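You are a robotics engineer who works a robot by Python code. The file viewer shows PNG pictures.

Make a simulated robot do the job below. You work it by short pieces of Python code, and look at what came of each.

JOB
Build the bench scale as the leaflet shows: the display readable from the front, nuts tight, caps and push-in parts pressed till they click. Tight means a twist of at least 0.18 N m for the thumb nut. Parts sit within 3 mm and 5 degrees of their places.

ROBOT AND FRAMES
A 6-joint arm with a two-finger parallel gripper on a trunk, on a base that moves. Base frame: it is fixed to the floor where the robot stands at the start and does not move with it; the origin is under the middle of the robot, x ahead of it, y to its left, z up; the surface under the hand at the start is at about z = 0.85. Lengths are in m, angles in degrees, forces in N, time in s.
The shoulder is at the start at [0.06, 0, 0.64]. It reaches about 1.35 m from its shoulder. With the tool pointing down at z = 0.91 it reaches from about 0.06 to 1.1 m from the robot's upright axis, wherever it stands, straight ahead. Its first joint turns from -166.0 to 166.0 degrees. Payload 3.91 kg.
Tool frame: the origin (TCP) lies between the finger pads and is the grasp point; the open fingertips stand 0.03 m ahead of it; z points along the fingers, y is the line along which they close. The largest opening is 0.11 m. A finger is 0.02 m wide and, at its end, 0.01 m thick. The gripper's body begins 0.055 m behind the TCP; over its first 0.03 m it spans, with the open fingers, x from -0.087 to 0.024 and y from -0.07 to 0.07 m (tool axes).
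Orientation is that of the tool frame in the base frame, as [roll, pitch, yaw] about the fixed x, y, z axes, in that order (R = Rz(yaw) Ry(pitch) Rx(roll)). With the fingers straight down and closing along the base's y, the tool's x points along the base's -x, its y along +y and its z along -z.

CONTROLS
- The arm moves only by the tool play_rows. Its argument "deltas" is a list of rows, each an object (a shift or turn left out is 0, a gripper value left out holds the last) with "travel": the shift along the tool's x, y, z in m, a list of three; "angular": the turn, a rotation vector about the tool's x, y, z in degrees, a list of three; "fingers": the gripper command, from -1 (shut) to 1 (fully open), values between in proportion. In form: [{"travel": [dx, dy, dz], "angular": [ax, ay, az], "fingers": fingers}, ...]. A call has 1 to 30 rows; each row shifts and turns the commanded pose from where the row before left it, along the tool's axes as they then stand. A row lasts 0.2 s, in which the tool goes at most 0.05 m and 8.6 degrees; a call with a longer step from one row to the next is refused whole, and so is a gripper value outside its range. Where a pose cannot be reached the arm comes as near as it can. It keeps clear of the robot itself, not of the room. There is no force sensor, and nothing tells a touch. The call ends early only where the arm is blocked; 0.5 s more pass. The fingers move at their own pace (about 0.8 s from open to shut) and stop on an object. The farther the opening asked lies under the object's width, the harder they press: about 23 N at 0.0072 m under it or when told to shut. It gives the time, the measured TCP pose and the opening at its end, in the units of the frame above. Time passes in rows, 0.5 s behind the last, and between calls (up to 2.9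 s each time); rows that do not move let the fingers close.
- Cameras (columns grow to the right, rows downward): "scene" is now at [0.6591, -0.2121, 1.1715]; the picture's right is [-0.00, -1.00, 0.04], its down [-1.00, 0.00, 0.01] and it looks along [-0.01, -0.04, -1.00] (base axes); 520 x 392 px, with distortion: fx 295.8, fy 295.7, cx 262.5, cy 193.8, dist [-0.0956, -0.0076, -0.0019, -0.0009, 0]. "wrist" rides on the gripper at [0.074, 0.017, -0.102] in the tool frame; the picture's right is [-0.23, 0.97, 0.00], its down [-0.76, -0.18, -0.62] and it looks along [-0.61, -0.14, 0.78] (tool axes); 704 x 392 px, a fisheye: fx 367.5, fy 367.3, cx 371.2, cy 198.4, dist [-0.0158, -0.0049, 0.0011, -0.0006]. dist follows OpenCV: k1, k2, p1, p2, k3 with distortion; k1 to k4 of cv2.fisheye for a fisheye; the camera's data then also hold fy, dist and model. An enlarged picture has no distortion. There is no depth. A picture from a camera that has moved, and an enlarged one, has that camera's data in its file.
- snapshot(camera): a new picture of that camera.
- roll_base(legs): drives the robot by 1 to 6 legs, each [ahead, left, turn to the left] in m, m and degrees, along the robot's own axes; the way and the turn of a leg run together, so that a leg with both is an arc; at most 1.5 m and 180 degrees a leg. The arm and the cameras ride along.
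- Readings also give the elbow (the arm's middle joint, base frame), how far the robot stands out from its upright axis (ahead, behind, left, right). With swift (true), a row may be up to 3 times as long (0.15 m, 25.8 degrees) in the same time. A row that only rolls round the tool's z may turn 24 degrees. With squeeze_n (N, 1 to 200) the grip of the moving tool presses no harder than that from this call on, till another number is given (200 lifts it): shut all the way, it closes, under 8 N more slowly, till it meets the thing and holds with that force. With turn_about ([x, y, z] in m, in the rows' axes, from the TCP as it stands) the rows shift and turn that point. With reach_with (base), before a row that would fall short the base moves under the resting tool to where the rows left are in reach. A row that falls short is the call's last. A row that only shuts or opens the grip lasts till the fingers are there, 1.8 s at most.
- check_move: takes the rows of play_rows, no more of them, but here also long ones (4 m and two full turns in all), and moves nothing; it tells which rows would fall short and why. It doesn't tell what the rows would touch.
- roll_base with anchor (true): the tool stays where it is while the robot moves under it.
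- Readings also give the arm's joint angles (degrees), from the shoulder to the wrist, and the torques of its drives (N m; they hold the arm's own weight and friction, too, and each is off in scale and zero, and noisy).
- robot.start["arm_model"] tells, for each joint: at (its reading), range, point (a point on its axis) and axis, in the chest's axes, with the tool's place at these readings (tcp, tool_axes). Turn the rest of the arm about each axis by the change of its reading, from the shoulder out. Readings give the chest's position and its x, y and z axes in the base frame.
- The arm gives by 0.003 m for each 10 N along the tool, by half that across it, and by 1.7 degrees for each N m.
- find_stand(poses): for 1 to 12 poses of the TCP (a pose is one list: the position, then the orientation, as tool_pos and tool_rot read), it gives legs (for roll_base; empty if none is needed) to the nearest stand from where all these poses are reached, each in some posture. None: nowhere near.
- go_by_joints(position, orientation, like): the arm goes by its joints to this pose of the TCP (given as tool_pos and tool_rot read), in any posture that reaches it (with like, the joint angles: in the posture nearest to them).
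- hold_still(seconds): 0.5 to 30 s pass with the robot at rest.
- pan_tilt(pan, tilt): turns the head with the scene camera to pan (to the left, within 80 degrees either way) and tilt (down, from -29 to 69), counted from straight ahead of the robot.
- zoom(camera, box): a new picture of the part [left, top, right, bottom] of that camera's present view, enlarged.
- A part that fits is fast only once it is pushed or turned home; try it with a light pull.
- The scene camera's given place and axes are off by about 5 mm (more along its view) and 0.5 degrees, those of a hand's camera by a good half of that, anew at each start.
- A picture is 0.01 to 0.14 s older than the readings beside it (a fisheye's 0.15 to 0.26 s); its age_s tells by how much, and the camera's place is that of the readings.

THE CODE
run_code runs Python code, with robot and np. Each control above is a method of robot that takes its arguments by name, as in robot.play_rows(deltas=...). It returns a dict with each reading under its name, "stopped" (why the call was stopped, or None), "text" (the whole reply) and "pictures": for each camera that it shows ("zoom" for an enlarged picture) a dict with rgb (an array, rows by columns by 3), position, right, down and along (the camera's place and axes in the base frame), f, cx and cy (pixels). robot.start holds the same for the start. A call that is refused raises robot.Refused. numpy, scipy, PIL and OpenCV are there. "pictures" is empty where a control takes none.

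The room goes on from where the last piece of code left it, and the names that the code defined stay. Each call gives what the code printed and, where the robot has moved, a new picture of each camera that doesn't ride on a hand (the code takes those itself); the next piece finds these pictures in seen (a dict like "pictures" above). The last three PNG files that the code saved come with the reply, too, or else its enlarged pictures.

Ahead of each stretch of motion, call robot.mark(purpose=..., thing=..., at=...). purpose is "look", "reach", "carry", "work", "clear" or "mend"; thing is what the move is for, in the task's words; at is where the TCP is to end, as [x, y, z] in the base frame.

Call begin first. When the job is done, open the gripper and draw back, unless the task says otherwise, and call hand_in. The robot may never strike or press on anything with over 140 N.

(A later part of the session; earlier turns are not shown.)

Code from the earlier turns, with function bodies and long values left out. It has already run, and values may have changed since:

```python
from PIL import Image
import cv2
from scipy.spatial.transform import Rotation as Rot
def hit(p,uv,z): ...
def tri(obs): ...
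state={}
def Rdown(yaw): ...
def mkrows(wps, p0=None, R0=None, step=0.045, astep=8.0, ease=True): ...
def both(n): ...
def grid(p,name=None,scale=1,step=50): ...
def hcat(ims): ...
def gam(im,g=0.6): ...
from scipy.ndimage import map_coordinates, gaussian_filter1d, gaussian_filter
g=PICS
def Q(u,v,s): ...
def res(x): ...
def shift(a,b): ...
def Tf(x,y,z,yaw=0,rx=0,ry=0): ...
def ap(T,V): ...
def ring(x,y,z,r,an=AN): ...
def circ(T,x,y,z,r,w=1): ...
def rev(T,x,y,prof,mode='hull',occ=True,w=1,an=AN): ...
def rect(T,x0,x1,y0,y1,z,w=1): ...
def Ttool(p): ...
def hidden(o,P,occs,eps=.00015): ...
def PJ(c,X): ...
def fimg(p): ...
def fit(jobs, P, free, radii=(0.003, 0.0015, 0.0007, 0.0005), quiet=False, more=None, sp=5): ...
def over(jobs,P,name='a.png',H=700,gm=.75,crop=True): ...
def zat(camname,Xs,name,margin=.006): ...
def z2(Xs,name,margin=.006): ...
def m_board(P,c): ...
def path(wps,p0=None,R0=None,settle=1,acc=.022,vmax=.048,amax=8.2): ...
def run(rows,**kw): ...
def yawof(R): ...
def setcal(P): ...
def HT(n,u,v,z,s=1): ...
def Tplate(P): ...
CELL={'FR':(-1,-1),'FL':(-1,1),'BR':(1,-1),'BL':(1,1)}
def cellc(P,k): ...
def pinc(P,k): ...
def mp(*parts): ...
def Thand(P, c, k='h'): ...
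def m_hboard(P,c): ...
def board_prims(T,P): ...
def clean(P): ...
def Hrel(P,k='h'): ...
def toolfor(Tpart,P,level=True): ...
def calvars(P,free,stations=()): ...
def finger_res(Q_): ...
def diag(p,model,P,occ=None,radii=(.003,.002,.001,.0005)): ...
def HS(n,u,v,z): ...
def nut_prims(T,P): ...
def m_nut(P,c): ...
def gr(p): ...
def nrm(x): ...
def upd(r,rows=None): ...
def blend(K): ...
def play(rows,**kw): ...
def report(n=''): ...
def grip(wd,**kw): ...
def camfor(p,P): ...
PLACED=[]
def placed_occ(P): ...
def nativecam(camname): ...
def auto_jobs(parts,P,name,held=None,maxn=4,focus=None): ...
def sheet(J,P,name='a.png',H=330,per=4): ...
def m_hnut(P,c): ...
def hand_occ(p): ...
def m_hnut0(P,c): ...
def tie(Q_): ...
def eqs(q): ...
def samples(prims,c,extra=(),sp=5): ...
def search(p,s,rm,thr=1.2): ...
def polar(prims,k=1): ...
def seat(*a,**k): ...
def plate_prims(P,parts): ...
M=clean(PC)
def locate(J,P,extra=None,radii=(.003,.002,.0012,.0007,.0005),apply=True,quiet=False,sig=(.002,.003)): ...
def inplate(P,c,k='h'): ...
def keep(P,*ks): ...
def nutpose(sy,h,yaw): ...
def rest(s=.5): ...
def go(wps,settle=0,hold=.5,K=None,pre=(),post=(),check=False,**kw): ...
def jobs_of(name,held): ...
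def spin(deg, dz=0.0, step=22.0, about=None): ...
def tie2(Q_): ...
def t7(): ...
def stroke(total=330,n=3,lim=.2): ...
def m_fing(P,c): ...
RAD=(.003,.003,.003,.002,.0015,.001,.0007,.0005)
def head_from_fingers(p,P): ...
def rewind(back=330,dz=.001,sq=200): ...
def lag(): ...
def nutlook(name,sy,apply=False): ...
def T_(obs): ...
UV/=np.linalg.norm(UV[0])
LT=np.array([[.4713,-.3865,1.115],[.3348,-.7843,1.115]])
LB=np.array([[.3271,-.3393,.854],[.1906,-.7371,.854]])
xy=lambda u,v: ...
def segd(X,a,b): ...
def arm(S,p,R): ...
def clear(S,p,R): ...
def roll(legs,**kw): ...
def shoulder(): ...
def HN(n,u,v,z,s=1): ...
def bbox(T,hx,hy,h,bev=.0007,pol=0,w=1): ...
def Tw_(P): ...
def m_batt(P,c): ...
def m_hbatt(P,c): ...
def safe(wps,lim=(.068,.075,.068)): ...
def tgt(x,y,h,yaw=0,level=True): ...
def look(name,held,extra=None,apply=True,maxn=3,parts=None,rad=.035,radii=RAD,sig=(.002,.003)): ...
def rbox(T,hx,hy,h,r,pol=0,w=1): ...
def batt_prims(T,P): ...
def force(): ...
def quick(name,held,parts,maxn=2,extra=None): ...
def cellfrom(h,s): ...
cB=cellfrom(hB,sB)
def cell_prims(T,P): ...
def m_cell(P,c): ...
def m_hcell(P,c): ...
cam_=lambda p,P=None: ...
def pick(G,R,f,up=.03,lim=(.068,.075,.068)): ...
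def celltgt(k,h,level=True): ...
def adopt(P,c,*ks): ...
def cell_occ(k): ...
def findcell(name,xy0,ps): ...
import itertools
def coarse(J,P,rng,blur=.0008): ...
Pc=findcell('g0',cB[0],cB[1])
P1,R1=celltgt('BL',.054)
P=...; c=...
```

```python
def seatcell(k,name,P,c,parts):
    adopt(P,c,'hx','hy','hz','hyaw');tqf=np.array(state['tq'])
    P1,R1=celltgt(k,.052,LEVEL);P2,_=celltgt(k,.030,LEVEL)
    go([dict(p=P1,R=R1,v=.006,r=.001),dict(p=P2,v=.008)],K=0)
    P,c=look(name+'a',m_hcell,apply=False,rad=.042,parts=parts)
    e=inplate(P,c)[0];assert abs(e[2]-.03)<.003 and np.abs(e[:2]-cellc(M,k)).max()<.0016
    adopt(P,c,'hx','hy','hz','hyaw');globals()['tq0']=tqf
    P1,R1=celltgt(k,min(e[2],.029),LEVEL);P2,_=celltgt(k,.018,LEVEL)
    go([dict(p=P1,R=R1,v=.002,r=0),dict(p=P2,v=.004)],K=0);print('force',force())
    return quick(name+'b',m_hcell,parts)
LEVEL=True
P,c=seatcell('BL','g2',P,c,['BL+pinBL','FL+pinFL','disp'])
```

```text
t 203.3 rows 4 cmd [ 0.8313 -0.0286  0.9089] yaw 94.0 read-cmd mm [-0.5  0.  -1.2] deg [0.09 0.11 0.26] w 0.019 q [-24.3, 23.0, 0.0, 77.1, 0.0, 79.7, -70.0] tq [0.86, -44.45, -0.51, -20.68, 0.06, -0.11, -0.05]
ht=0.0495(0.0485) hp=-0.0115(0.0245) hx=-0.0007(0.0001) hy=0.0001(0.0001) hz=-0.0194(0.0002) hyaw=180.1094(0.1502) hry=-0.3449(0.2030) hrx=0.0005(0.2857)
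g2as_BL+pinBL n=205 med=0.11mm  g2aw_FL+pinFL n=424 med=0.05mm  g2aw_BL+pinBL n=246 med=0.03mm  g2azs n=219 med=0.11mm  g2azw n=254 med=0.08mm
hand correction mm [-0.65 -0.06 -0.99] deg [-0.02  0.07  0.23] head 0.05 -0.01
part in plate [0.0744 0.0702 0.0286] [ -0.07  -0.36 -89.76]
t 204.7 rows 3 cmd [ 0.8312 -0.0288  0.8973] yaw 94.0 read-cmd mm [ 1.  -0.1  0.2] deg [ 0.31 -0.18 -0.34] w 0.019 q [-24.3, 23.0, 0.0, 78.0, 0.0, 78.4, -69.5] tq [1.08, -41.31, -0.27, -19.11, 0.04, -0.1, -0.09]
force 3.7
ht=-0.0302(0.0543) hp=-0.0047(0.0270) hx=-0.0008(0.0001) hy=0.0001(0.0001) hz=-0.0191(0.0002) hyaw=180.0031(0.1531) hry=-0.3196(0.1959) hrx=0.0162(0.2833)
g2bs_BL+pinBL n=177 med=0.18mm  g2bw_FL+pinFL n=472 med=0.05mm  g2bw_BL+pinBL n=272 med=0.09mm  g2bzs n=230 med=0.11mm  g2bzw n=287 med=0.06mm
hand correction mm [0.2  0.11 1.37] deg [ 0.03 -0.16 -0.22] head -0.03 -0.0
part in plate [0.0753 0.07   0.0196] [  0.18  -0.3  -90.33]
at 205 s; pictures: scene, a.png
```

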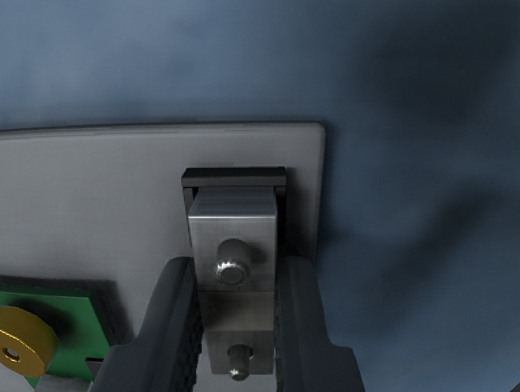

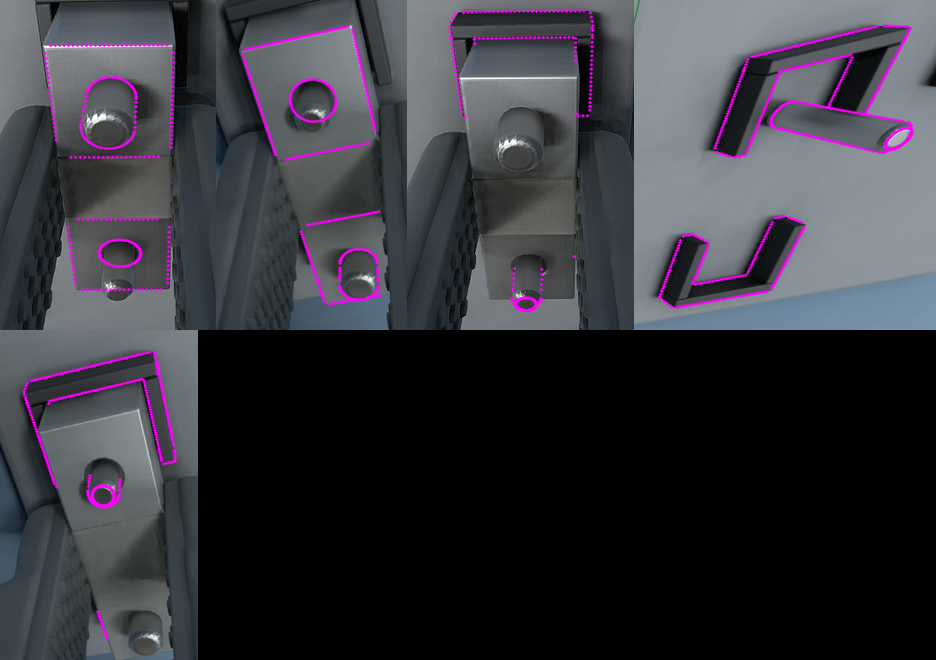

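```python
hA=HN('s4_2',334,331,.87,2);sA=HN('s4_2',498,444,.8785,2);cA=cellfrom(hA,sA)
hL=HN('c0w_cellL',0,0,.87) if 0 else hit(camfor(g['c0w'],M),Q(1329,265,2),.87);sL_=hit(camfor(g['c0w'],M),Q(1373,294,2),.8785);cL=cellfrom(hL,sL_);print(cA,cL)
def Rtilt(yaw,tilt): return Rdown(yaw)@Rot.from_euler('y',tilt,degrees=True).as_matrix()
RA=Rtilt(cA[1]-180,-32);print('tool z',RA[:,2],'tool x',RA[:,0])
TG2={'cellA':([*cA[0],.886],RA),'cellL':([*cL[0],.889],Rdown(0)),'level':([.746,-.56,.888],Rdown(0)),'red4':([.69,-.50,.885],Rdown(0)),'blkF':([.9,-.29,.888],Rdown(0)),'red3':([.41,-.26,.885],Rdown(0)),'BRcap':([.845,-.23,.91],Rdown(0))}
for su,sv in[(.057,.018),(.1,.1),(.15,.1),(.15,.18),(.18,.15),(.12,.2),(.18,.22)]:
    S=np.array([*xy(su,sv),.64]);print((su,sv),' | '.join('%s %s'%(k,(clear(S,p,R)*1e3).round().astype(int).tolist()) for k,(p,R) in TG2.items()))
```

```text
(array([ 0.5361, -0.4524]), np.float64(59.65634605816662), np.float64(0.037310025987762)) (array([0.8365, 0.1639]), np.float64(-112.15315317187728), np.float64(0.031190970377286492))
tool z [-0.2677 -0.4573 -0.848 ] tool x [ 0.4284  0.7319 -0.5299]
(0.057, 0.018) cellA [92, 385, 273] | cellL [471, 396, 215] | level [47, 212, 154] | red4 [57, 299, 202] | blkF [234, 280, 140] | red3 [101, 460, 339] | BRcap [262, 330, 187]
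(0.1, 0.1) cellA [104, 411, 237] | cellL [506, 435, 206] | level [78, 232, 128] | red4 [81, 315, 171] | blkF [270, 329, 129] | red3 [101, 481, 295] | BRcap [293, 376, 171]
(0.15, 0.1) cellA [107, 397, 204] | cellL [496, 412, 176] | level [92, 244, 109] | red4 [91, 322, 145] | blkF [276, 337, 112] | red3 [101, 458, 252] | BRcap [297, 367, 148]
(0.15, 0.18) cellA [115, 445, 192] | cellL [539, 478, 186] | level [109, 258, 94] | red4 [106, 336, 133] | blkF [306, 379, 106] | red3 [101, 511, 241] | BRcap [323, 426, 144]
(0.18, 0.15) cellA [113, 421, 176] | cellL [517, 440, 163] | level [111, 260, 87] | red4 [106, 336, 121] | blkF [299, 368, 96] | red3 [101, 479, 219] | BRcap [316, 400, 130]
(0.12, 0.2) cellA [115, 461, 210] | cellL [554, 506, 206] | level [107, 252, 99] | red4 [104, 332, 144] | blkF [309, 383, 115] | red3 [101, 534, 265] | BRcap [326, 442, 157]
(0.18, 0.22) cellA [119, 465, 165] | cellL [556, 500, 171] | level [126, 273, 73] | red4 [119, 348, 109] | blkF [323, 405, 90] | red3 [101, 528, 208] | BRcap [338, 453, 125]
at 205 s; pictures: none, as the robot has not moved
```

```python
robot.mark(purpose='clear',thing='load cell',at=(state['p']+[0,0,.06]).tolist())
grip(.032);PLACED.append(cell_occ('BL'))
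robot.mark(purpose='reach',thing='load cell',at=[*cL[0],.889])
go([dict(p=state['p']+[0,0,.05],v=.03,r=.02),dict(p=state['p']+[0,.02,.085],R=Rdown(72),f=.042)],hold=0)
D=np.array(xy(.14,.14))-shoulder()[:2];d1=cL[0]-state['rp'][:2];print(D,d1)
roll([[float(d1[0]),float(d1[1]),0]])
d2=np.array(xy(.14,.14))-shoulder()[:2]
roll([[float(d2[0]),float(d2[1]),0]],anchor=True)
rest();w,s=both('h0');print(UV@shoulder()[:2])
a,b=z2([[*cL[0],.865]],'h0z',.05)
Image.fromarray(gam(hcat([grid(a,scale=1.5),b['rgb']]))).save('a.png')
```

```text
t 205.4 grip cmd [ 0.8312 -0.0288  0.8973] yaw 94.0 read-cmd mm [0.4 0.2 0.7] deg [ 0.21 -0.19 -0.34] w 0.0319 q [-24.2, 23.0, 0.0, 78.1, 0.1, 78.3, -69.6] tq [0.58, -44.06, 0.01, -20.43, -0.01, 0.01, -0.06]
t 207.0 rows 6 cmd [ 0.8312 -0.0088  0.9823] yaw 72.0 read-cmd mm [-0.4 -0.8  0. ] deg [ 0.03 -0.22  0.1 ] w 0.042 q [-25.5, 23.7, 0.0, 68.3, -0.1, 87.6, -46.4] tq [0.31, -44.58, -0.66, -20.8, 0.13, -0.03, -0.06]
[0.0935 0.4588] [0.0057 0.1735]
time: 208.8
tool_pos: [0.8359, 0.1659, 0.9816]
tool_rot: [-179.8, 0.0, -107.8]
grip_width: 0.042
joint angles: [-25.5, 23.7, 0.0, 68.3, -0.1, 87.6, -46.5]
joint torques: [0.46, -44.05, -0.2, -20.76, 0.02, -0.04, -0.03]
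elbow: [0.3364, -0.0725, 1.1652]
robot x, y, heading: [0.0232, -0.1962, -0.0]
stands out: [0.88, 0.305, 0.475, 0.305]
chest position: [0.0862, -0.1945, 0.6398]
chest axes: [[1.0, 0.0027, -0.0046], [-0.0027, 1.0, -0.0019], [0.0046, 0.0019, 1.0]]
head pan, tilt: [0.0, 27.0]
time: 215.5
tool_pos: [0.8367, 0.1633, 0.9809]
tool_rot: [-179.9, 0.1, -108.2]
grip_width: 0.042
joint angles: [-6.2, 6.7, 0.0, 91.6, 0.0, 81.3, -65.8]
joint torques: [1.25, -29.48, 0.01, -20.12, 0.04, -0.1, -0.11]
elbow: [0.287, 0.1036, 1.2235]
robot x, y, heading: [0.1128, 0.0943, -0.3]
stands out: [0.791, 0.305, 0.305, 0.305]
chest position: [0.173, 0.0955, 0.6387]
chest axes: [[1.0, -0.0031, -0.0036], [0.0031, 1.0, -0.0003], [0.0036, 0.0002, 1.0]]
head pan, tilt: [0.0, 27.0]
[0.1367 0.1425]
at 216 s; pictures: scene, a.png
```

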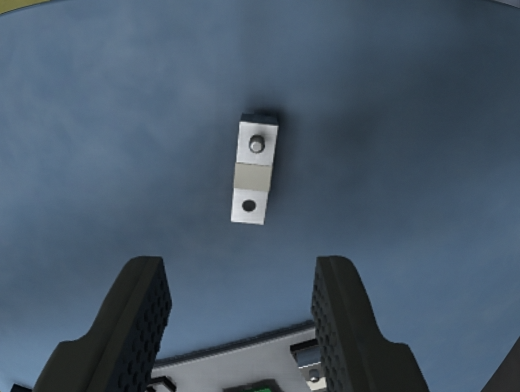

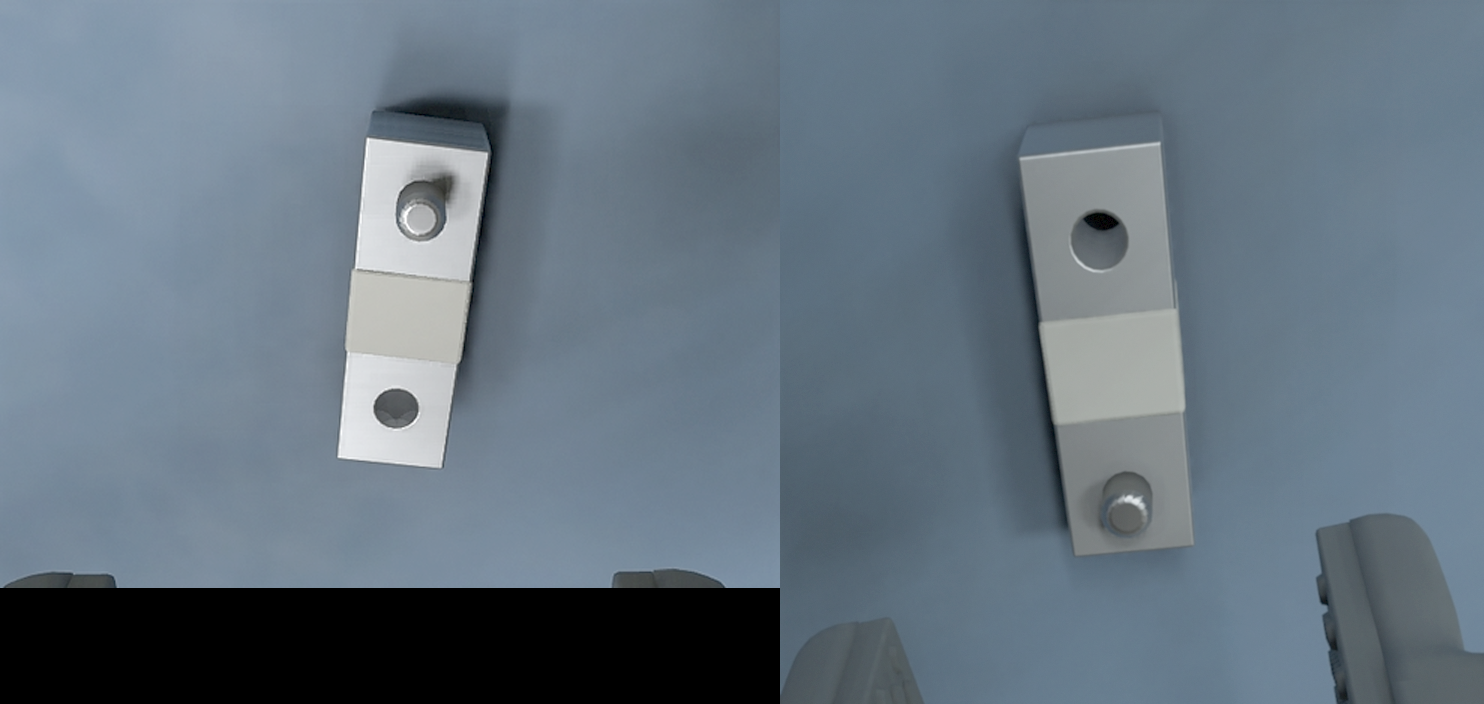

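```python
h_,e=tri([(cam_(a),Q(396,408,1.5)),(cam_(b),Q(1100-780,241,1))]);s_,e2=tri([(cam_(a),Q(421,218,1.5)),(cam_(b),Q(1127-780,517,1))]);cL=cellfrom(h_,s_);print(cL,h_)
Jc=[(a,m_cell),(b,m_cell)]
Pc=clean(fit(Jc,dict(M,x=cL[0][0],y=cL[0][1],z=h_[2],yaw=cL[1]),dict(x=.003,y=.003,z=.002,yaw=4,ht=.08,hp=.15),radii=(.0015,.001,.0007,.0005)))
assert abs(Pc['z']-.87)<.003
pick(np.array([Pc['x'],Pc['y'],Pc['z']+.019]),Rdown(Pc['yaw']+180),.04)
assert .017<state['w']<.022
M.update(hx=0.,hy=0.,hz=-.0185,hyaw=180.,hrx=0.,hry=0.)
P1,R1=celltgt('FL',.055);print(yawof(R1))
robot.mark(purpose='carry',thing='load cell',at=celltgt('FL',.02)[0].tolist())
go(safe([dict(p=state['p']+[0,0,.085],v=.035,r=.04),dict(p=P1+[0,0,.04],R=R1,r=.03),dict(p=P1,v=.015)]),check=True)
P,c=look('h1',m_hcell,apply=False,rad=.042,radii=(.006,.006,.004)+RAD,sig=(.005,.004),parts=['FR+pinFR','FL+pinFL','ring','disp'])
```

```text
(array([0.8382, 0.1611]), np.float64(-115.49881579886059), np.float64(0.038056790051098806)) [0.8305 0.1449 0.8687]
x=0.8382(0.0001) y=0.1610(0.0001) z=0.8686(0.0003) yaw=-115.3639(0.1189) ht=0.0297(0.0484) hp=0.0109(0.0193)
h0zs n=221 med=0.05mm  h0zw n=321 med=0.08mm
clearance mm [520. 452. 189.]
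t 218.3 rows 5 cmd [0.8382 0.161  0.8876] yaw 64.6 read-cmd mm [0.  2.1 0.7] deg [-0.04 -0.09 -0.04] w 0.04 q [-6.0, 8.3, 0.0, 99.6, 0.0, 72.0, -58.7] tq [-0.24, -29.97, -0.02, -20.33, 0.05, -0.04, -0.04]
t 218.9 grip cmd [0.8382 0.161  0.8876] yaw 64.6 read-cmd mm [-0.4  2.   0.5] deg [-0.04 -0.09 -0.04] w 0.019 q [-6.0, 8.2, 0.0, 99.6, 0.0, 72.0, -58.7] tq [0.83, -31.13, -0.51, -19.56, 0.02, -0.1, -0.06]
94.14494004777127
clearance mm [392. 452. 191.]
t 222.2 rows 11 cmd [ 0.6816 -0.0403  0.9334] yaw 94.1 read-cmd mm [0.1 3.2 0.1] deg [ 0.1   0.01 -0.04] w 0.0189 q [14.4, -6.1, 0.0, 110.7, 0.0, 75.2, -108.8] tq [0.65, -16.7, -0.23, -20.54, 0.03, 0.05, -0.1]
ht=0.0406(0.0354) hp=0.0004(0.0174) hx=-0.0008(0.0001) hy=0.0001(0.0001) hz=-0.0183(0.0001) hyaw=179.9721(0.1690) hry=0.2741(0.2074) hrx=0.0046(0.2868)
h1s_FL+pinFL n=128 med=0.03mm  h1s_disp n=162 med=0.01mm  h1w_disp n=339 med=0.03mm  h1w_FL+pinFL n=278 med=0.02mm  h1zs n=219 med=0.13mm  h1zw n=254 med=0.07mm
hand correction mm [-0.36  0.58  0.3 ] deg [-0.02 -0.01  0.  ] head 0.04 0.0
part in plate [-0.0753  0.0708  0.0555] [  0.01   0.28 -90.04]
at 222 s; pictures: scene, a.png
```

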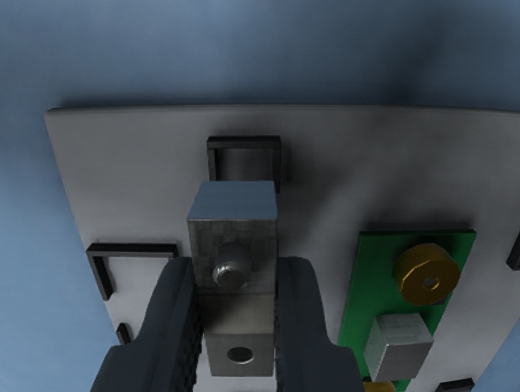

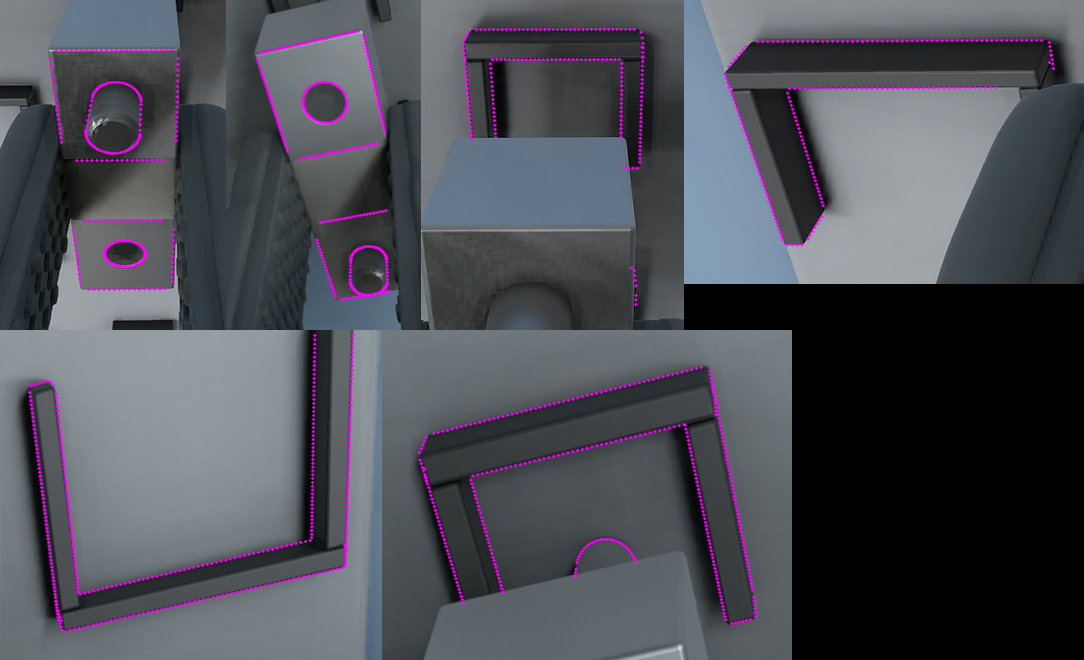

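```python
P,c=seatcell('FL','h2',P,c,['FL+pinFL','disp'])
```

```text
t 223.9 rows 4 cmd [ 0.6816 -0.0396  0.9082] yaw 94.2 read-cmd mm [ 0.4 -0.7  0.4] deg [ 0.1   0.01 -0.07] w 0.0189 q [14.5, -5.5, 0.0, 113.0, 0.0, 72.4, -108.9] tq [0.69, -17.25, -0.35, -20.35, 0.1, 0.01, -0.04]
ht=0.0495(0.0382) hp=-0.0111(0.0181) hx=-0.0007(0.0001) hy=0.0000(0.0001) hz=-0.0184(0.0001) hyaw=179.8425(0.1873) hry=0.2085(0.2290) hrx=0.0235(0.2885)
h2as_FL+pinFL n=192 med=0.04mm  h2as_disp n=147 med=0.01mm  h2aw_disp n=347 med=0.04mm  h2aw_FL+pinFL n=248 med=0.02mm  h2azs n=221 med=0.19mm  h2azw n=250 med=0.08mm
hand correction mm [-0.15  0.49 -0.57] deg [ 0.03 -0.04 -0.03] head 0.05 -0.01
part in plate [-0.0751  0.0706  0.0294] [  0.07   0.24 -90.16]
t 225.5 rows 4 cmd [ 0.6815 -0.0396  0.8962] yaw 94.3 read-cmd mm [0.3 1.4 1.7] deg [ 0.1   0.01 -0.2 ] w 0.0189 q [14.6, -5.3, 0.0, 113.7, 0.1, 71.4, -109.0] tq [1.31, -15.91, 0.47, -18.79, -0.35, -0.08, -0.1]
force 2.4
ht=0.0490(0.0378) hp=0.0082(0.0191) hx=-0.0007(0.0001) hy=0.0000(0.0001) hz=-0.0183(0.0001) hyaw=179.8302(0.1610) hry=0.2980(0.2082) hrx=0.0095(0.2847)
h2bs_FL+pinFL n=183 med=0.06mm  h2bs_disp n=120 med=0.02mm  h2bw_disp n=340 med=0.03mm  h2bw_FL+pinFL n=271 med=0.05mm  h2bzs n=237 med=0.11mm  h2bzw n=287 med=0.06mm
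hand correction mm [-0.08 -0.66  1.71] deg [ 0.01 -0.03 -0.17] head 0.05 0.01
part in plate [-0.0751  0.0694  0.0198] [  0.04   0.31 -90.19]
at 226 s; pictures: scene, a.png
```

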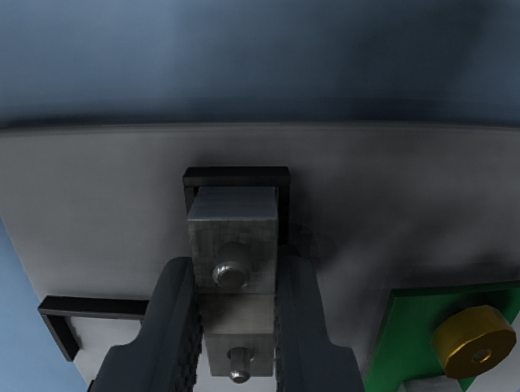

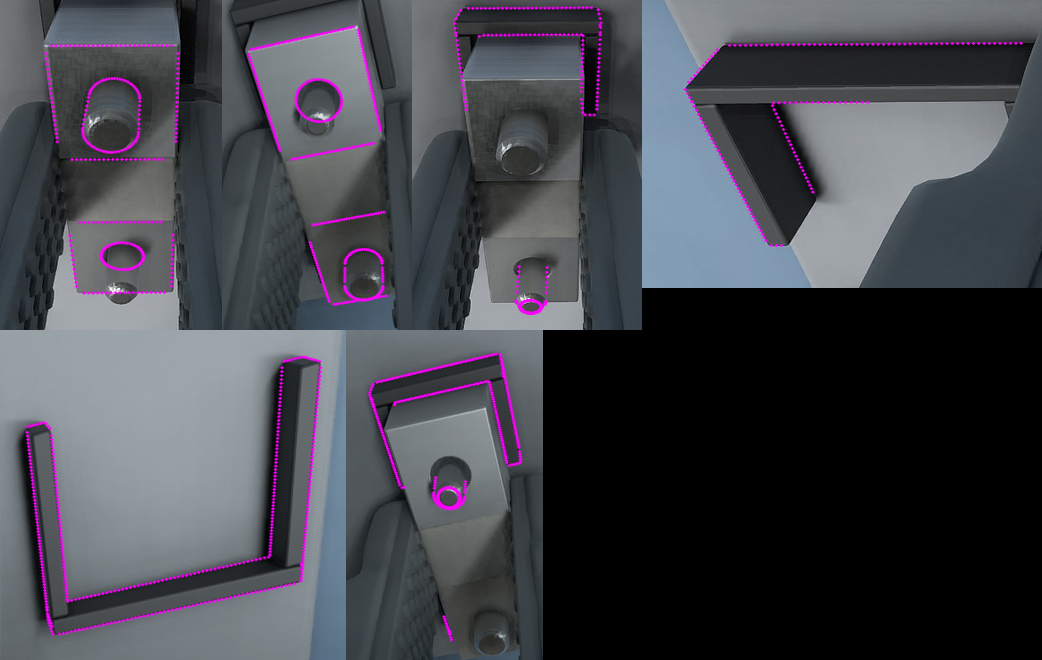

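```python
from scipy.spatial import cKDTree
def gridbox(x0,x1,y0,y1,z0,z1,d=.012): return np.array(list(itertools.product(*[np.linspace(a,b,max(2,int(abs(b-a)/d)+1)) for a,b in((x0,x1),(y0,y1),(z0,z1))])))
HAND={'body':gridbox(-.03,.026,-.07,.07,-.14,-.055),'head':gridbox(-.125,-.045,-.03,.03,-.16,-.02),'cam':gridbox(.04,.1,-.015,.05,-.135,-.08),'fing':gridbox(-.01,.01,-.032,.032,-.055,.03,.008)}
def uvz(u,v,z): return np.array([*xy(u,v),z])
GUS=np.array([uvz(.5925,v,.854)*a+uvz(.525,v,1.04)*(1-a) for a in np.linspace(0,1,25) for v in(-.312,-.567)])
LPd=np.array([(LB[0]*(1-a)+LB[1]*a)*(1-b)+(LT[0]*(1-a)+LT[1]*a)*b for a in np.linspace(0,1,85) for b in np.linspace(0,1,60)])
STAND=np.array([uvz(u,v,.854) for u in np.linspace(.41,.604,40) for v in np.linspace(-.65,-.23,60)])
PLT=np.array([uvz(u,v,.891) for u in np.linspace(.638,.817,36) for v in np.linspace(-.58,-.332,50)])
TREES={'leaf':cKDTree(np.vstack([LPd,GUS,STAND])),'platter':cKDTree(PLT)}
def handclear(wps,p0=None,R0=None):
    rows,_,_=path(wps,p0,R0,settle=0);p,R=(state['p'].copy(),state['R'].copy()) if p0 is None else (p0,R0);m={}
    for w in rows:
        p=p+R@np.array(w['travel']);R=R@Rot.from_rotvec(w['angular'],degrees=True).as_matrix()
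        for k,V in HAND.items():
            X=p+V@R.T;m[k+'/table']=min(m.get(k+'/table',9),X[:,2].min()-.85)
            for n,t in TREES.items(): m[k+'/'+n]=min(m.get(k+'/'+n,9),t.query(X)[0].min())
    print(len(rows),{k:int(v*1e3) for k,v in m.items() if v<.07})
TILT=-27;RA=Rtilt(cA[1]-180,TILT)
tipA=np.array([*cA[0],.8625]);GA=tipA-RA[:,2]*.03;HA=GA-RA[:,2]*.06
wps=[dict(p=state['p']+[0,0,.07],v=.03,r=.03,R=Rdown(90)),dict(p=[.67,-.16,1.0],R=Rdown(-15),f=.04,r=.05),dict(p=uvz(.68,-.17,.99),R=Rtilt(cA[1]-170,TILT+4),r=.03),dict(p=HA,R=RA,v=.025)]
handclear(wps+[dict(p=GA)]);safe(wps+[dict(p=GA)],(.085,.08,.08))
rows,_,_=path(wps,settle=0);print(len(rows))
print(robot.check_move(deltas=mkrows([(w['p'],w['R'],None) for w in wps]+[(GA,RA,None)],step=.2,astep=40)[0])['text'])
```

```text
33 {'body/leaf': 64, 'head/leaf': 43, 'head/platter': 48, 'cam/table': 65, 'fing/table': 7, 'fing/leaf': 13, 'fing/platter': 49}
clearance mm [107. 426. 208.]
32
every row is in reach
at 226 s; pictures: scene
```

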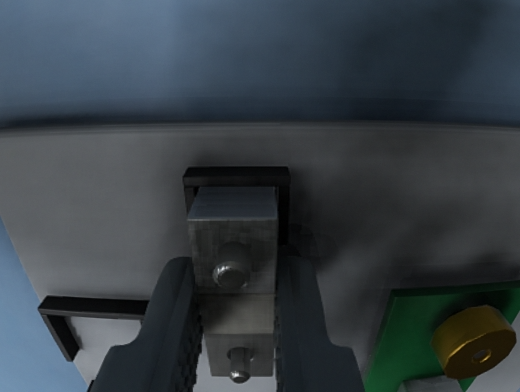

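```python
import inspect
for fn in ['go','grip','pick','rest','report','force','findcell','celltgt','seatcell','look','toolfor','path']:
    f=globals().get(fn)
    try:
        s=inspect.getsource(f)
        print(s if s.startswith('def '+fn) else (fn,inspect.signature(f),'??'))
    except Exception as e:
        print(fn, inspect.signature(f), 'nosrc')
for w in wps: print({k:(np.round(v,4).tolist() if k!='R' else np.round(Rot.from_matrix(v).as_euler('xyz',degrees=True),1).tolist()) for k,v in w.items()})
```

```text
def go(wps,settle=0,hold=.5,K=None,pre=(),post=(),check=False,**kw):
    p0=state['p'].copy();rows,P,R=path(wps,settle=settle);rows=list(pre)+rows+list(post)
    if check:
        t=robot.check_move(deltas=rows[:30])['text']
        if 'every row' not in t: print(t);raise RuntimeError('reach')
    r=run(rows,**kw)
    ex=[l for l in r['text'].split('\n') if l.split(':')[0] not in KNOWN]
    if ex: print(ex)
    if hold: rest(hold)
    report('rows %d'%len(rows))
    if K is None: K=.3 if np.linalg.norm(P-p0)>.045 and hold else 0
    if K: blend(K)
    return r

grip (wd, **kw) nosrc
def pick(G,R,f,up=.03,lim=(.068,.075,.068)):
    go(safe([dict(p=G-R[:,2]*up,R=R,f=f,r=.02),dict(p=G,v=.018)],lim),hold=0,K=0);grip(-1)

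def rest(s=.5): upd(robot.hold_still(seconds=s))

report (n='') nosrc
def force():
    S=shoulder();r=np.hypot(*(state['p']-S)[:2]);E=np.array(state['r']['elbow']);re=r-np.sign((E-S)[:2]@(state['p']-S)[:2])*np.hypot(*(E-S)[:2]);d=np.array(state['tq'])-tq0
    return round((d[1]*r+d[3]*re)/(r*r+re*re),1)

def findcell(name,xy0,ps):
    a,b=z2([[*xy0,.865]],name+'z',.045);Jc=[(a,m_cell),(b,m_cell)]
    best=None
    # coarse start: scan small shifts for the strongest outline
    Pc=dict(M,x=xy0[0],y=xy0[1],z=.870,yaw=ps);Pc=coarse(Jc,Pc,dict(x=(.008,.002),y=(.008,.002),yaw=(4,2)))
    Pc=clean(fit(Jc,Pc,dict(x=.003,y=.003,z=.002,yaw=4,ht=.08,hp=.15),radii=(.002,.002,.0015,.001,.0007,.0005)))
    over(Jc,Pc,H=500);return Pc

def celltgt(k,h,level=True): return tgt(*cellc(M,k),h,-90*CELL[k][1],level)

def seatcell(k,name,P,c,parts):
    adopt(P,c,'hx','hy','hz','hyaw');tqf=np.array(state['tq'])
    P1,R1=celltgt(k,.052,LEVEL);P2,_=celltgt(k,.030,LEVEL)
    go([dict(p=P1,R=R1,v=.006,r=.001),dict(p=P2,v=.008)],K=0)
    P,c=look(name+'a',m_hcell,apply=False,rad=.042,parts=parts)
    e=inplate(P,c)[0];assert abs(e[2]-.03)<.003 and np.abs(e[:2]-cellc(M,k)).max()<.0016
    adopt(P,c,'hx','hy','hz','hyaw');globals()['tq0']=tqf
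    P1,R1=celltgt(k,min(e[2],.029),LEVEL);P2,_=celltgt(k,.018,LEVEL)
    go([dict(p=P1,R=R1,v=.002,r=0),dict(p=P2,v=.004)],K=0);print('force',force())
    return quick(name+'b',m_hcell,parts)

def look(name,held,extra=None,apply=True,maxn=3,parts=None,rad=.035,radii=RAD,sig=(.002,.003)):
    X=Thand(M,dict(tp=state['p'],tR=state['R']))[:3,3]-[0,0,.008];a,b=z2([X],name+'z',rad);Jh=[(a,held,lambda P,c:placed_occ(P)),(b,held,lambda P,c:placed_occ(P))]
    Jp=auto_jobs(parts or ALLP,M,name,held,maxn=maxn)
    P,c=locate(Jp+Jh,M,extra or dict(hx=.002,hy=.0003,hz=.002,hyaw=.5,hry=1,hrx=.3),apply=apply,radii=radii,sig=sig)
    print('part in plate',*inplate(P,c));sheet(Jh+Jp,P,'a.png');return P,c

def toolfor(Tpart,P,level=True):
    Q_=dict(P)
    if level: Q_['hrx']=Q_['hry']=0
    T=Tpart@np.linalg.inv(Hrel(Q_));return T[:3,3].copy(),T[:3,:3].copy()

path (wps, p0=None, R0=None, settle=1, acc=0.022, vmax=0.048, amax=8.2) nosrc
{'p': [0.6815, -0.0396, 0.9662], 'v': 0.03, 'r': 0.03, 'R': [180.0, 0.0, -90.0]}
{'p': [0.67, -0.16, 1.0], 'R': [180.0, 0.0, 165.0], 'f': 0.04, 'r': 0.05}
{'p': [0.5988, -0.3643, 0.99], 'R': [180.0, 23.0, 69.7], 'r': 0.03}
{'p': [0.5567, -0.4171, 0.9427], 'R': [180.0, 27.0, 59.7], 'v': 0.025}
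at 226 s; pictures: none, as the robot has not moved
```

```python
robot.mark(purpose='clear',thing='front left load cell',at=[0.6815,-0.0396,0.9662])
grip(.032);PLACED.append(cell_occ('FL'))
robot.mark(purpose='reach',thing='fourth load cell',at=[float(x) for x in HA])
go(wps)
a,b=both('cA0')
Pc=findcell('cA0',cA[0],cA[1]);print({k:round(Pc[k],4) for k in('x','y','z','yaw','ht','hp')})
from PIL import Image
Image.fromarray(g['cA0w']['rgb'] if 'cA0w' in g else a['rgb']).save('w.png')
```

```text
t 226.3 grip cmd [ 0.6815 -0.0396  0.8962] yaw 94.3 read-cmd mm [-0.5  0.1 -0. ] deg [ 0.2   0.01 -0.2 ] w 0.0319 q [14.7, -5.2, 0.0, 113.8, 0.1, 71.3, -109.0] tq [0.48, -17.81, -0.36, -20.19, 0.01, -0.05, -0.07]
t 235.0 rows 32 cmd [ 0.5567 -0.4171  0.9427] yaw -120.3 read-cmd mm [ 1.  -0.9 -0.2] deg [ 0.04  0.08 -0.  ] w 0.0399 q [44.7, 2.2, 0.0, 103.4, -28.0, 69.5, 84.3] tq [0.43, -25.13, -0.22, -20.62, -0.74, -0.11, -0.08]
x=0.5357(0.0001) y=-0.4540(0.0002) z=0.8694(0.0002) yaw=59.6142(0.1085) ht=0.0474(0.0521) hp=0.1566(0.0201)
cA0zs n=240 med=0.02mm  cA0zw n=295 med=0.04mm
{'x': 0.5357, 'y': -0.454, 'z': 0.8694, 'yaw': 59.6142, 'ht': 0.0474, 'hp': 0.1566}
at 235 s; pictures: scene, a.png, w.png
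```

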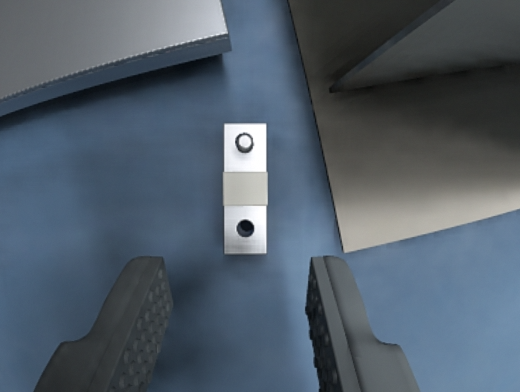

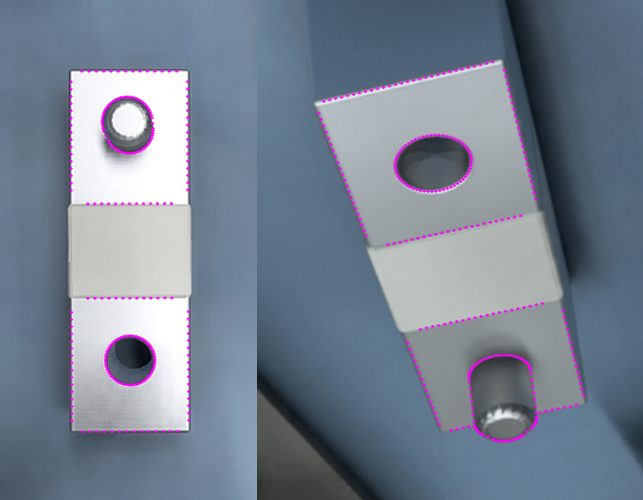

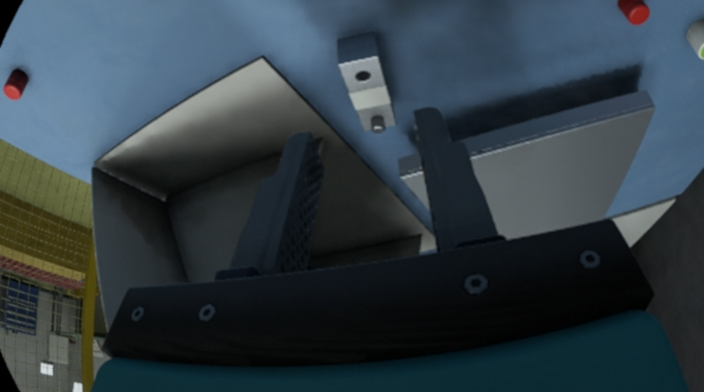

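```python
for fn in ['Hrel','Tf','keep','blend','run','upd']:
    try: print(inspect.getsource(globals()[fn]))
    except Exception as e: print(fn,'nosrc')
R=Rtilt(Pc['yaw']-180,-27);tip=np.array([Pc['x'],Pc['y'],.8628]);G=tip-R[:,2]*.03
Tt=np.eye(4);Tt[:3,:3]=R;Tt[:3,3]=G
Trel=np.linalg.inv(Tt)@Tf(Pc['x'],Pc['y'],Pc['z'],Pc['yaw'])
print(Trel.round(4))
from scipy.optimize import least_squares
ks=['hx','hy','hz','hyaw','hrx','hry']
def solveH(Trel,x0):
    s=least_squares(lambda x:(Hrel(dict(M,**dict(zip(ks,x))))-Trel).ravel(),x0,x_scale=[.001]*3+[1]*3);print(s.cost);return dict(zip(ks,map(float,s.x)))
Hs=solveH(Trel,[0,0,-.02,180,0,0]);print(Hs)
handclear([dict(p=G,R=R)])
print(G)
M2=dict(M,**Hs);pp,RR=toolfor(Tplate(M2)@Tf(*cellc(M2,'FR'),.055,-90*CELL['FR'][1]),M2,False);print(pp,Rot.from_matrix(RR).as_euler('xyz',degrees=True))
```

```text
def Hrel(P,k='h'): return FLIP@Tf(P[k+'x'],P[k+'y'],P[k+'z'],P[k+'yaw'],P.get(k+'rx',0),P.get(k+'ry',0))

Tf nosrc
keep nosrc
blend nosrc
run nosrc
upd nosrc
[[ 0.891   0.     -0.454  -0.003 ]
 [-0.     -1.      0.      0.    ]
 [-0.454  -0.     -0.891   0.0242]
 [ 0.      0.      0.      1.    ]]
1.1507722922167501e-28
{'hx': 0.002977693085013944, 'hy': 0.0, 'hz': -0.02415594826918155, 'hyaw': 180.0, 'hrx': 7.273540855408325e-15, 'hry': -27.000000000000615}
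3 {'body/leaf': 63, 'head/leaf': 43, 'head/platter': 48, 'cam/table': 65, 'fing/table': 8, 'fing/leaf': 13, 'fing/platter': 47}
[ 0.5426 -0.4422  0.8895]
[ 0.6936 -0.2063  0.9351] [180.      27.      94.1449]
at 235 s; pictures: none, as the robot has not moved
```

```python
robot.mark(purpose='reach',thing='fourth load cell',at=[float(x) for x in G])
pick(G,R,.036)
M.update(Hs);LEVEL=False
pp,RR=celltgt('FR',.055,False)
wps=[dict(p=G-R[:,2]*.06,R=R,v=.025,r=.03),dict(p=pp+[-.02,-.03,.025],R=RR,r=.03),dict(p=pp,v=.02)]
handclear(wps);safe(wps)
robot.mark(purpose='carry',thing='fourth load cell',at=[float(x) for x in pp])
go(wps)
P,c=look('cA1',m_hcell,apply=False,rad=.042,parts=['FR+pinFR','ring','disp'])
```

```text
clearance mm [105. 425. 208.]
t 236.3 rows 4 cmd [ 0.5426 -0.4422  0.8895] yaw -120.4 read-cmd mm [1.  0.7 0.3] deg [ 0.09  0.15 -0.  ] w 0.036 q [47.3, 4.1, 0.0, 106.9, -29.0, 63.7, 84.7] tq [1.1, -26.23, -0.57, -19.93, -0.75, -0.14, 0.05]
t 236.8 grip cmd [ 0.5426 -0.4422  0.8895] yaw -120.4 read-cmd mm [0.7 0.4 0.4] deg [-0.13 -0.03  0.03] w 0.0194 q [47.4, 4.0, 0.0, 107.0, -28.9, 63.3, 84.8] tq [1.24, -26.29, -0.47, -20.22, -0.78, -0.04, -0.07]
10 {'body/leaf': 64, 'head/leaf': 50, 'head/platter': 69, 'fing/table': 27, 'fing/leaf': 28, 'fing/platter': 51}
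clearance mm [112. 428. 210.]
t 239.9 rows 10 cmd [ 0.6936 -0.2063  0.9351] yaw -85.9 read-cmd mm [-1.7  0.7  0.2] deg [0.   0.   0.06] w 0.0194 q [21.8, -3.2, 0.0, 110.0, -27.2, 63.0, 74.1] tq [0.97, -19.73, -0.09, -20.91, -0.73, -0.11, -0.13]
ht=-0.0244(0.0320) hp=0.1182(0.0153) hx=0.0030(0.0001) hy=-0.0000(0.0001) hz=-0.0239(0.0001) hyaw=180.0796(0.1626) hry=-27.2027(0.2125) hrx=0.0421(0.2836)
cA1s_FR+pinFR n=53 med=0.03mm  cA1s_ring n=227 med=0.08mm  cA1w_FR+pinFR n=383 med=0.03mm  cA1w_ring n=262 med=0.06mm  cA1zs n=224 med=0.05mm  cA1zw n=222 med=0.06mm
hand correction mm [-2.1  -0.27  0.23] deg [ 0.02 -0.13  0.09] head -0.02 0.12
part in plate [-0.0776 -0.1098  0.0555] [-0.05 -0.21 90.18]
at 240 s; pictures: scene, a.png
```

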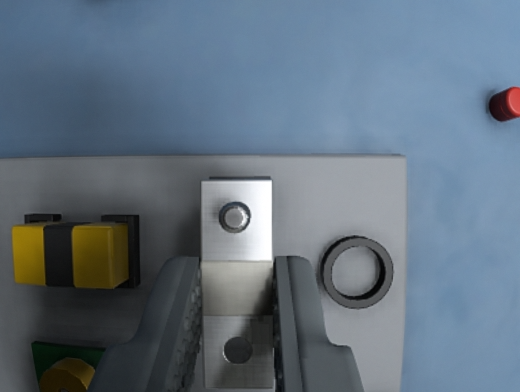

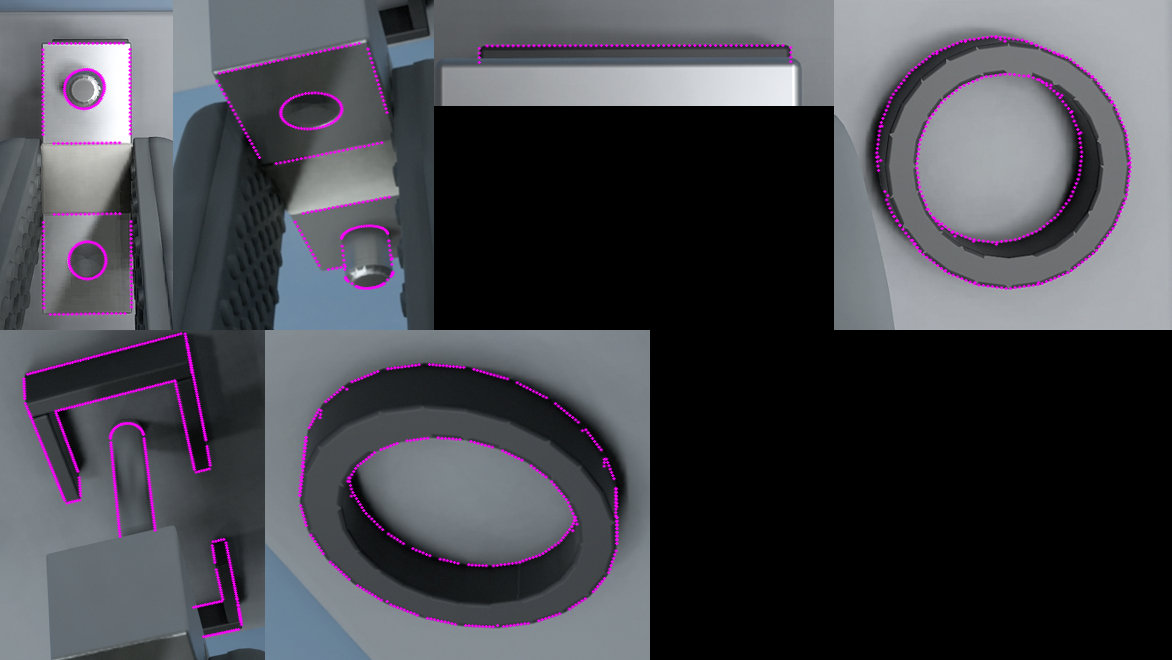

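```python
M['hry']=-27.1
robot.mark(purpose='carry',thing='fourth load cell',at=[float(x) for x in celltgt('FR',.02,False)[0]])
P,c=seatcell('FR','cA2',P,c,['FR+pinFR','ring','disp'])
```

```text
t 241.6 rows 4 cmd [ 0.6936 -0.2063  0.9098] yaw -85.9 read-cmd mm [1.8 0.7 1.2] deg [-0.1   0.03  0.23] w 0.0194 q [21.6, -2.2, 0.0, 111.7, -27.9, 60.9, 75.6] tq [-2.0, -19.28, 0.04, -20.89, -0.43, -1.09, 0.06]
ht=-0.0450(0.0238) hp=0.1148(0.0173) hx=0.0030(0.0001) hy=-0.0000(0.0001) hz=-0.0238(0.0001) hyaw=180.0281(0.1738) hry=-27.1616(0.2138) hrx=0.0395(0.2845)
cA2as_FR+pinFR n=138 med=0.04mm  cA2as_ring n=221 med=0.08mm  cA2aw_disp n=249 med=0.02mm  cA2aw_FR+pinFR n=272 med=0.13mm  cA2aw_ring n=270 med=0.07mm  cA2azs n=224 med=0.07mm  cA2azw n=222 med=0.07mm
hand correction mm [ 0.62 -0.13  0.68] deg [ 0.14 -0.04  0.18] head -0.05 0.11
part in plate [-0.0743 -0.1101  0.0307] [-0.03 -0.2  90.13]
t 243.2 rows 4 cmd [ 0.6936 -0.2063  0.8977] yaw -85.9 read-cmd mm [1.4 1.2 8.6] deg [-0.41  0.07 -0.37] w 0.0196 q [21.4, -2.0, 0.0, 112.2, -28.7, 60.6, 76.9] tq [-4.79, -7.49, -0.08, -10.43, 1.99, -0.97, -0.07]
force 19.3
ht=0.1040(0.0280) hp=0.1412(0.0210) hx=0.0035(0.0001) hy=-0.0002(0.0001) hz=-0.0238(0.0001) hyaw=180.0305(0.1530) hry=-27.9693(0.2073) hrx=-0.0616(0.2811)
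cA2bs_FR+pinFR n=160 med=0.12mm  cA2bs_ring n=200 med=0.11mm  cA2bw_disp n=284 med=0.16mm  cA2bw_FR+pinFR n=302 med=0.13mm  cA2bzs n=238 med=0.04mm  cA2bzw n=250 med=0.07mm
hand correction mm [0.15 0.73 7.96] deg [ 0.19 -0.05 -0.03] head 0.1 0.14
part in plate [-0.0749 -0.1096  0.0262] [-0.12 -1.05 89.97]
at 243 s; pictures: scene, a.png
```

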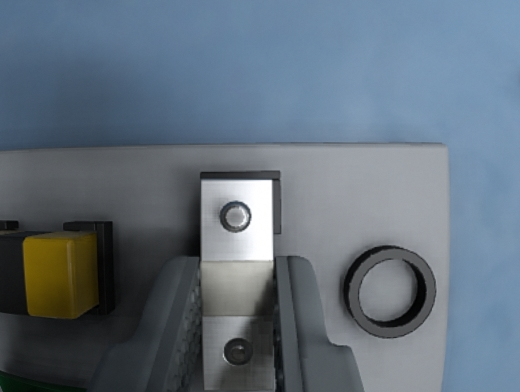

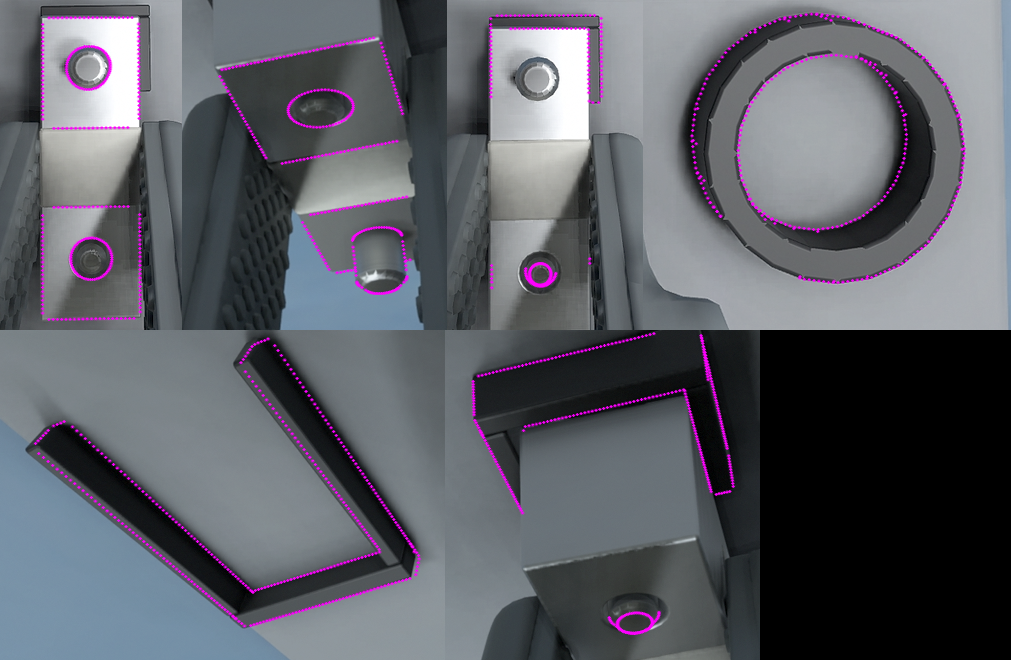

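```python
Tp=Tplate(M)
X=ap(Tp,np.array([[-.075,-.08,.0065]]))
a,b=z2(X,'cA3',.018)
X2=ap(Tp,np.array([[-.075,-.14,.0065]]))
a2,b2=z2(X2,'cA4',.02)
print(type(a),a if isinstance(a,str) else list(a.keys()))
def im(p): return (g[p] if isinstance(p,str) else p)['rgb']
def cat(ps,name='a.png',H=600,gm=.7):
    o=[]
    for p in ps:
        x=im(p);x=cv2.resize(x,(int(x.shape[1]*H/x.shape[0]),H),interpolation=cv2.INTER_CUBIC);o.append((255*(x/255.)**gm).astype(np.uint8))
    Image.fromarray(np.hstack(o)).save(name)
cat([a,b]);cat([a2,b2],'b.png')
```

```text
<class 'dict'> ['position', 'right', 'down', 'along', 'f', 'cx', 'cy', 'age_s', 'rgb', 'cam', 'tp', 'tR', 'head', 'name', 'w', 't']
at 243 s; pictures: a.png, b.png
```

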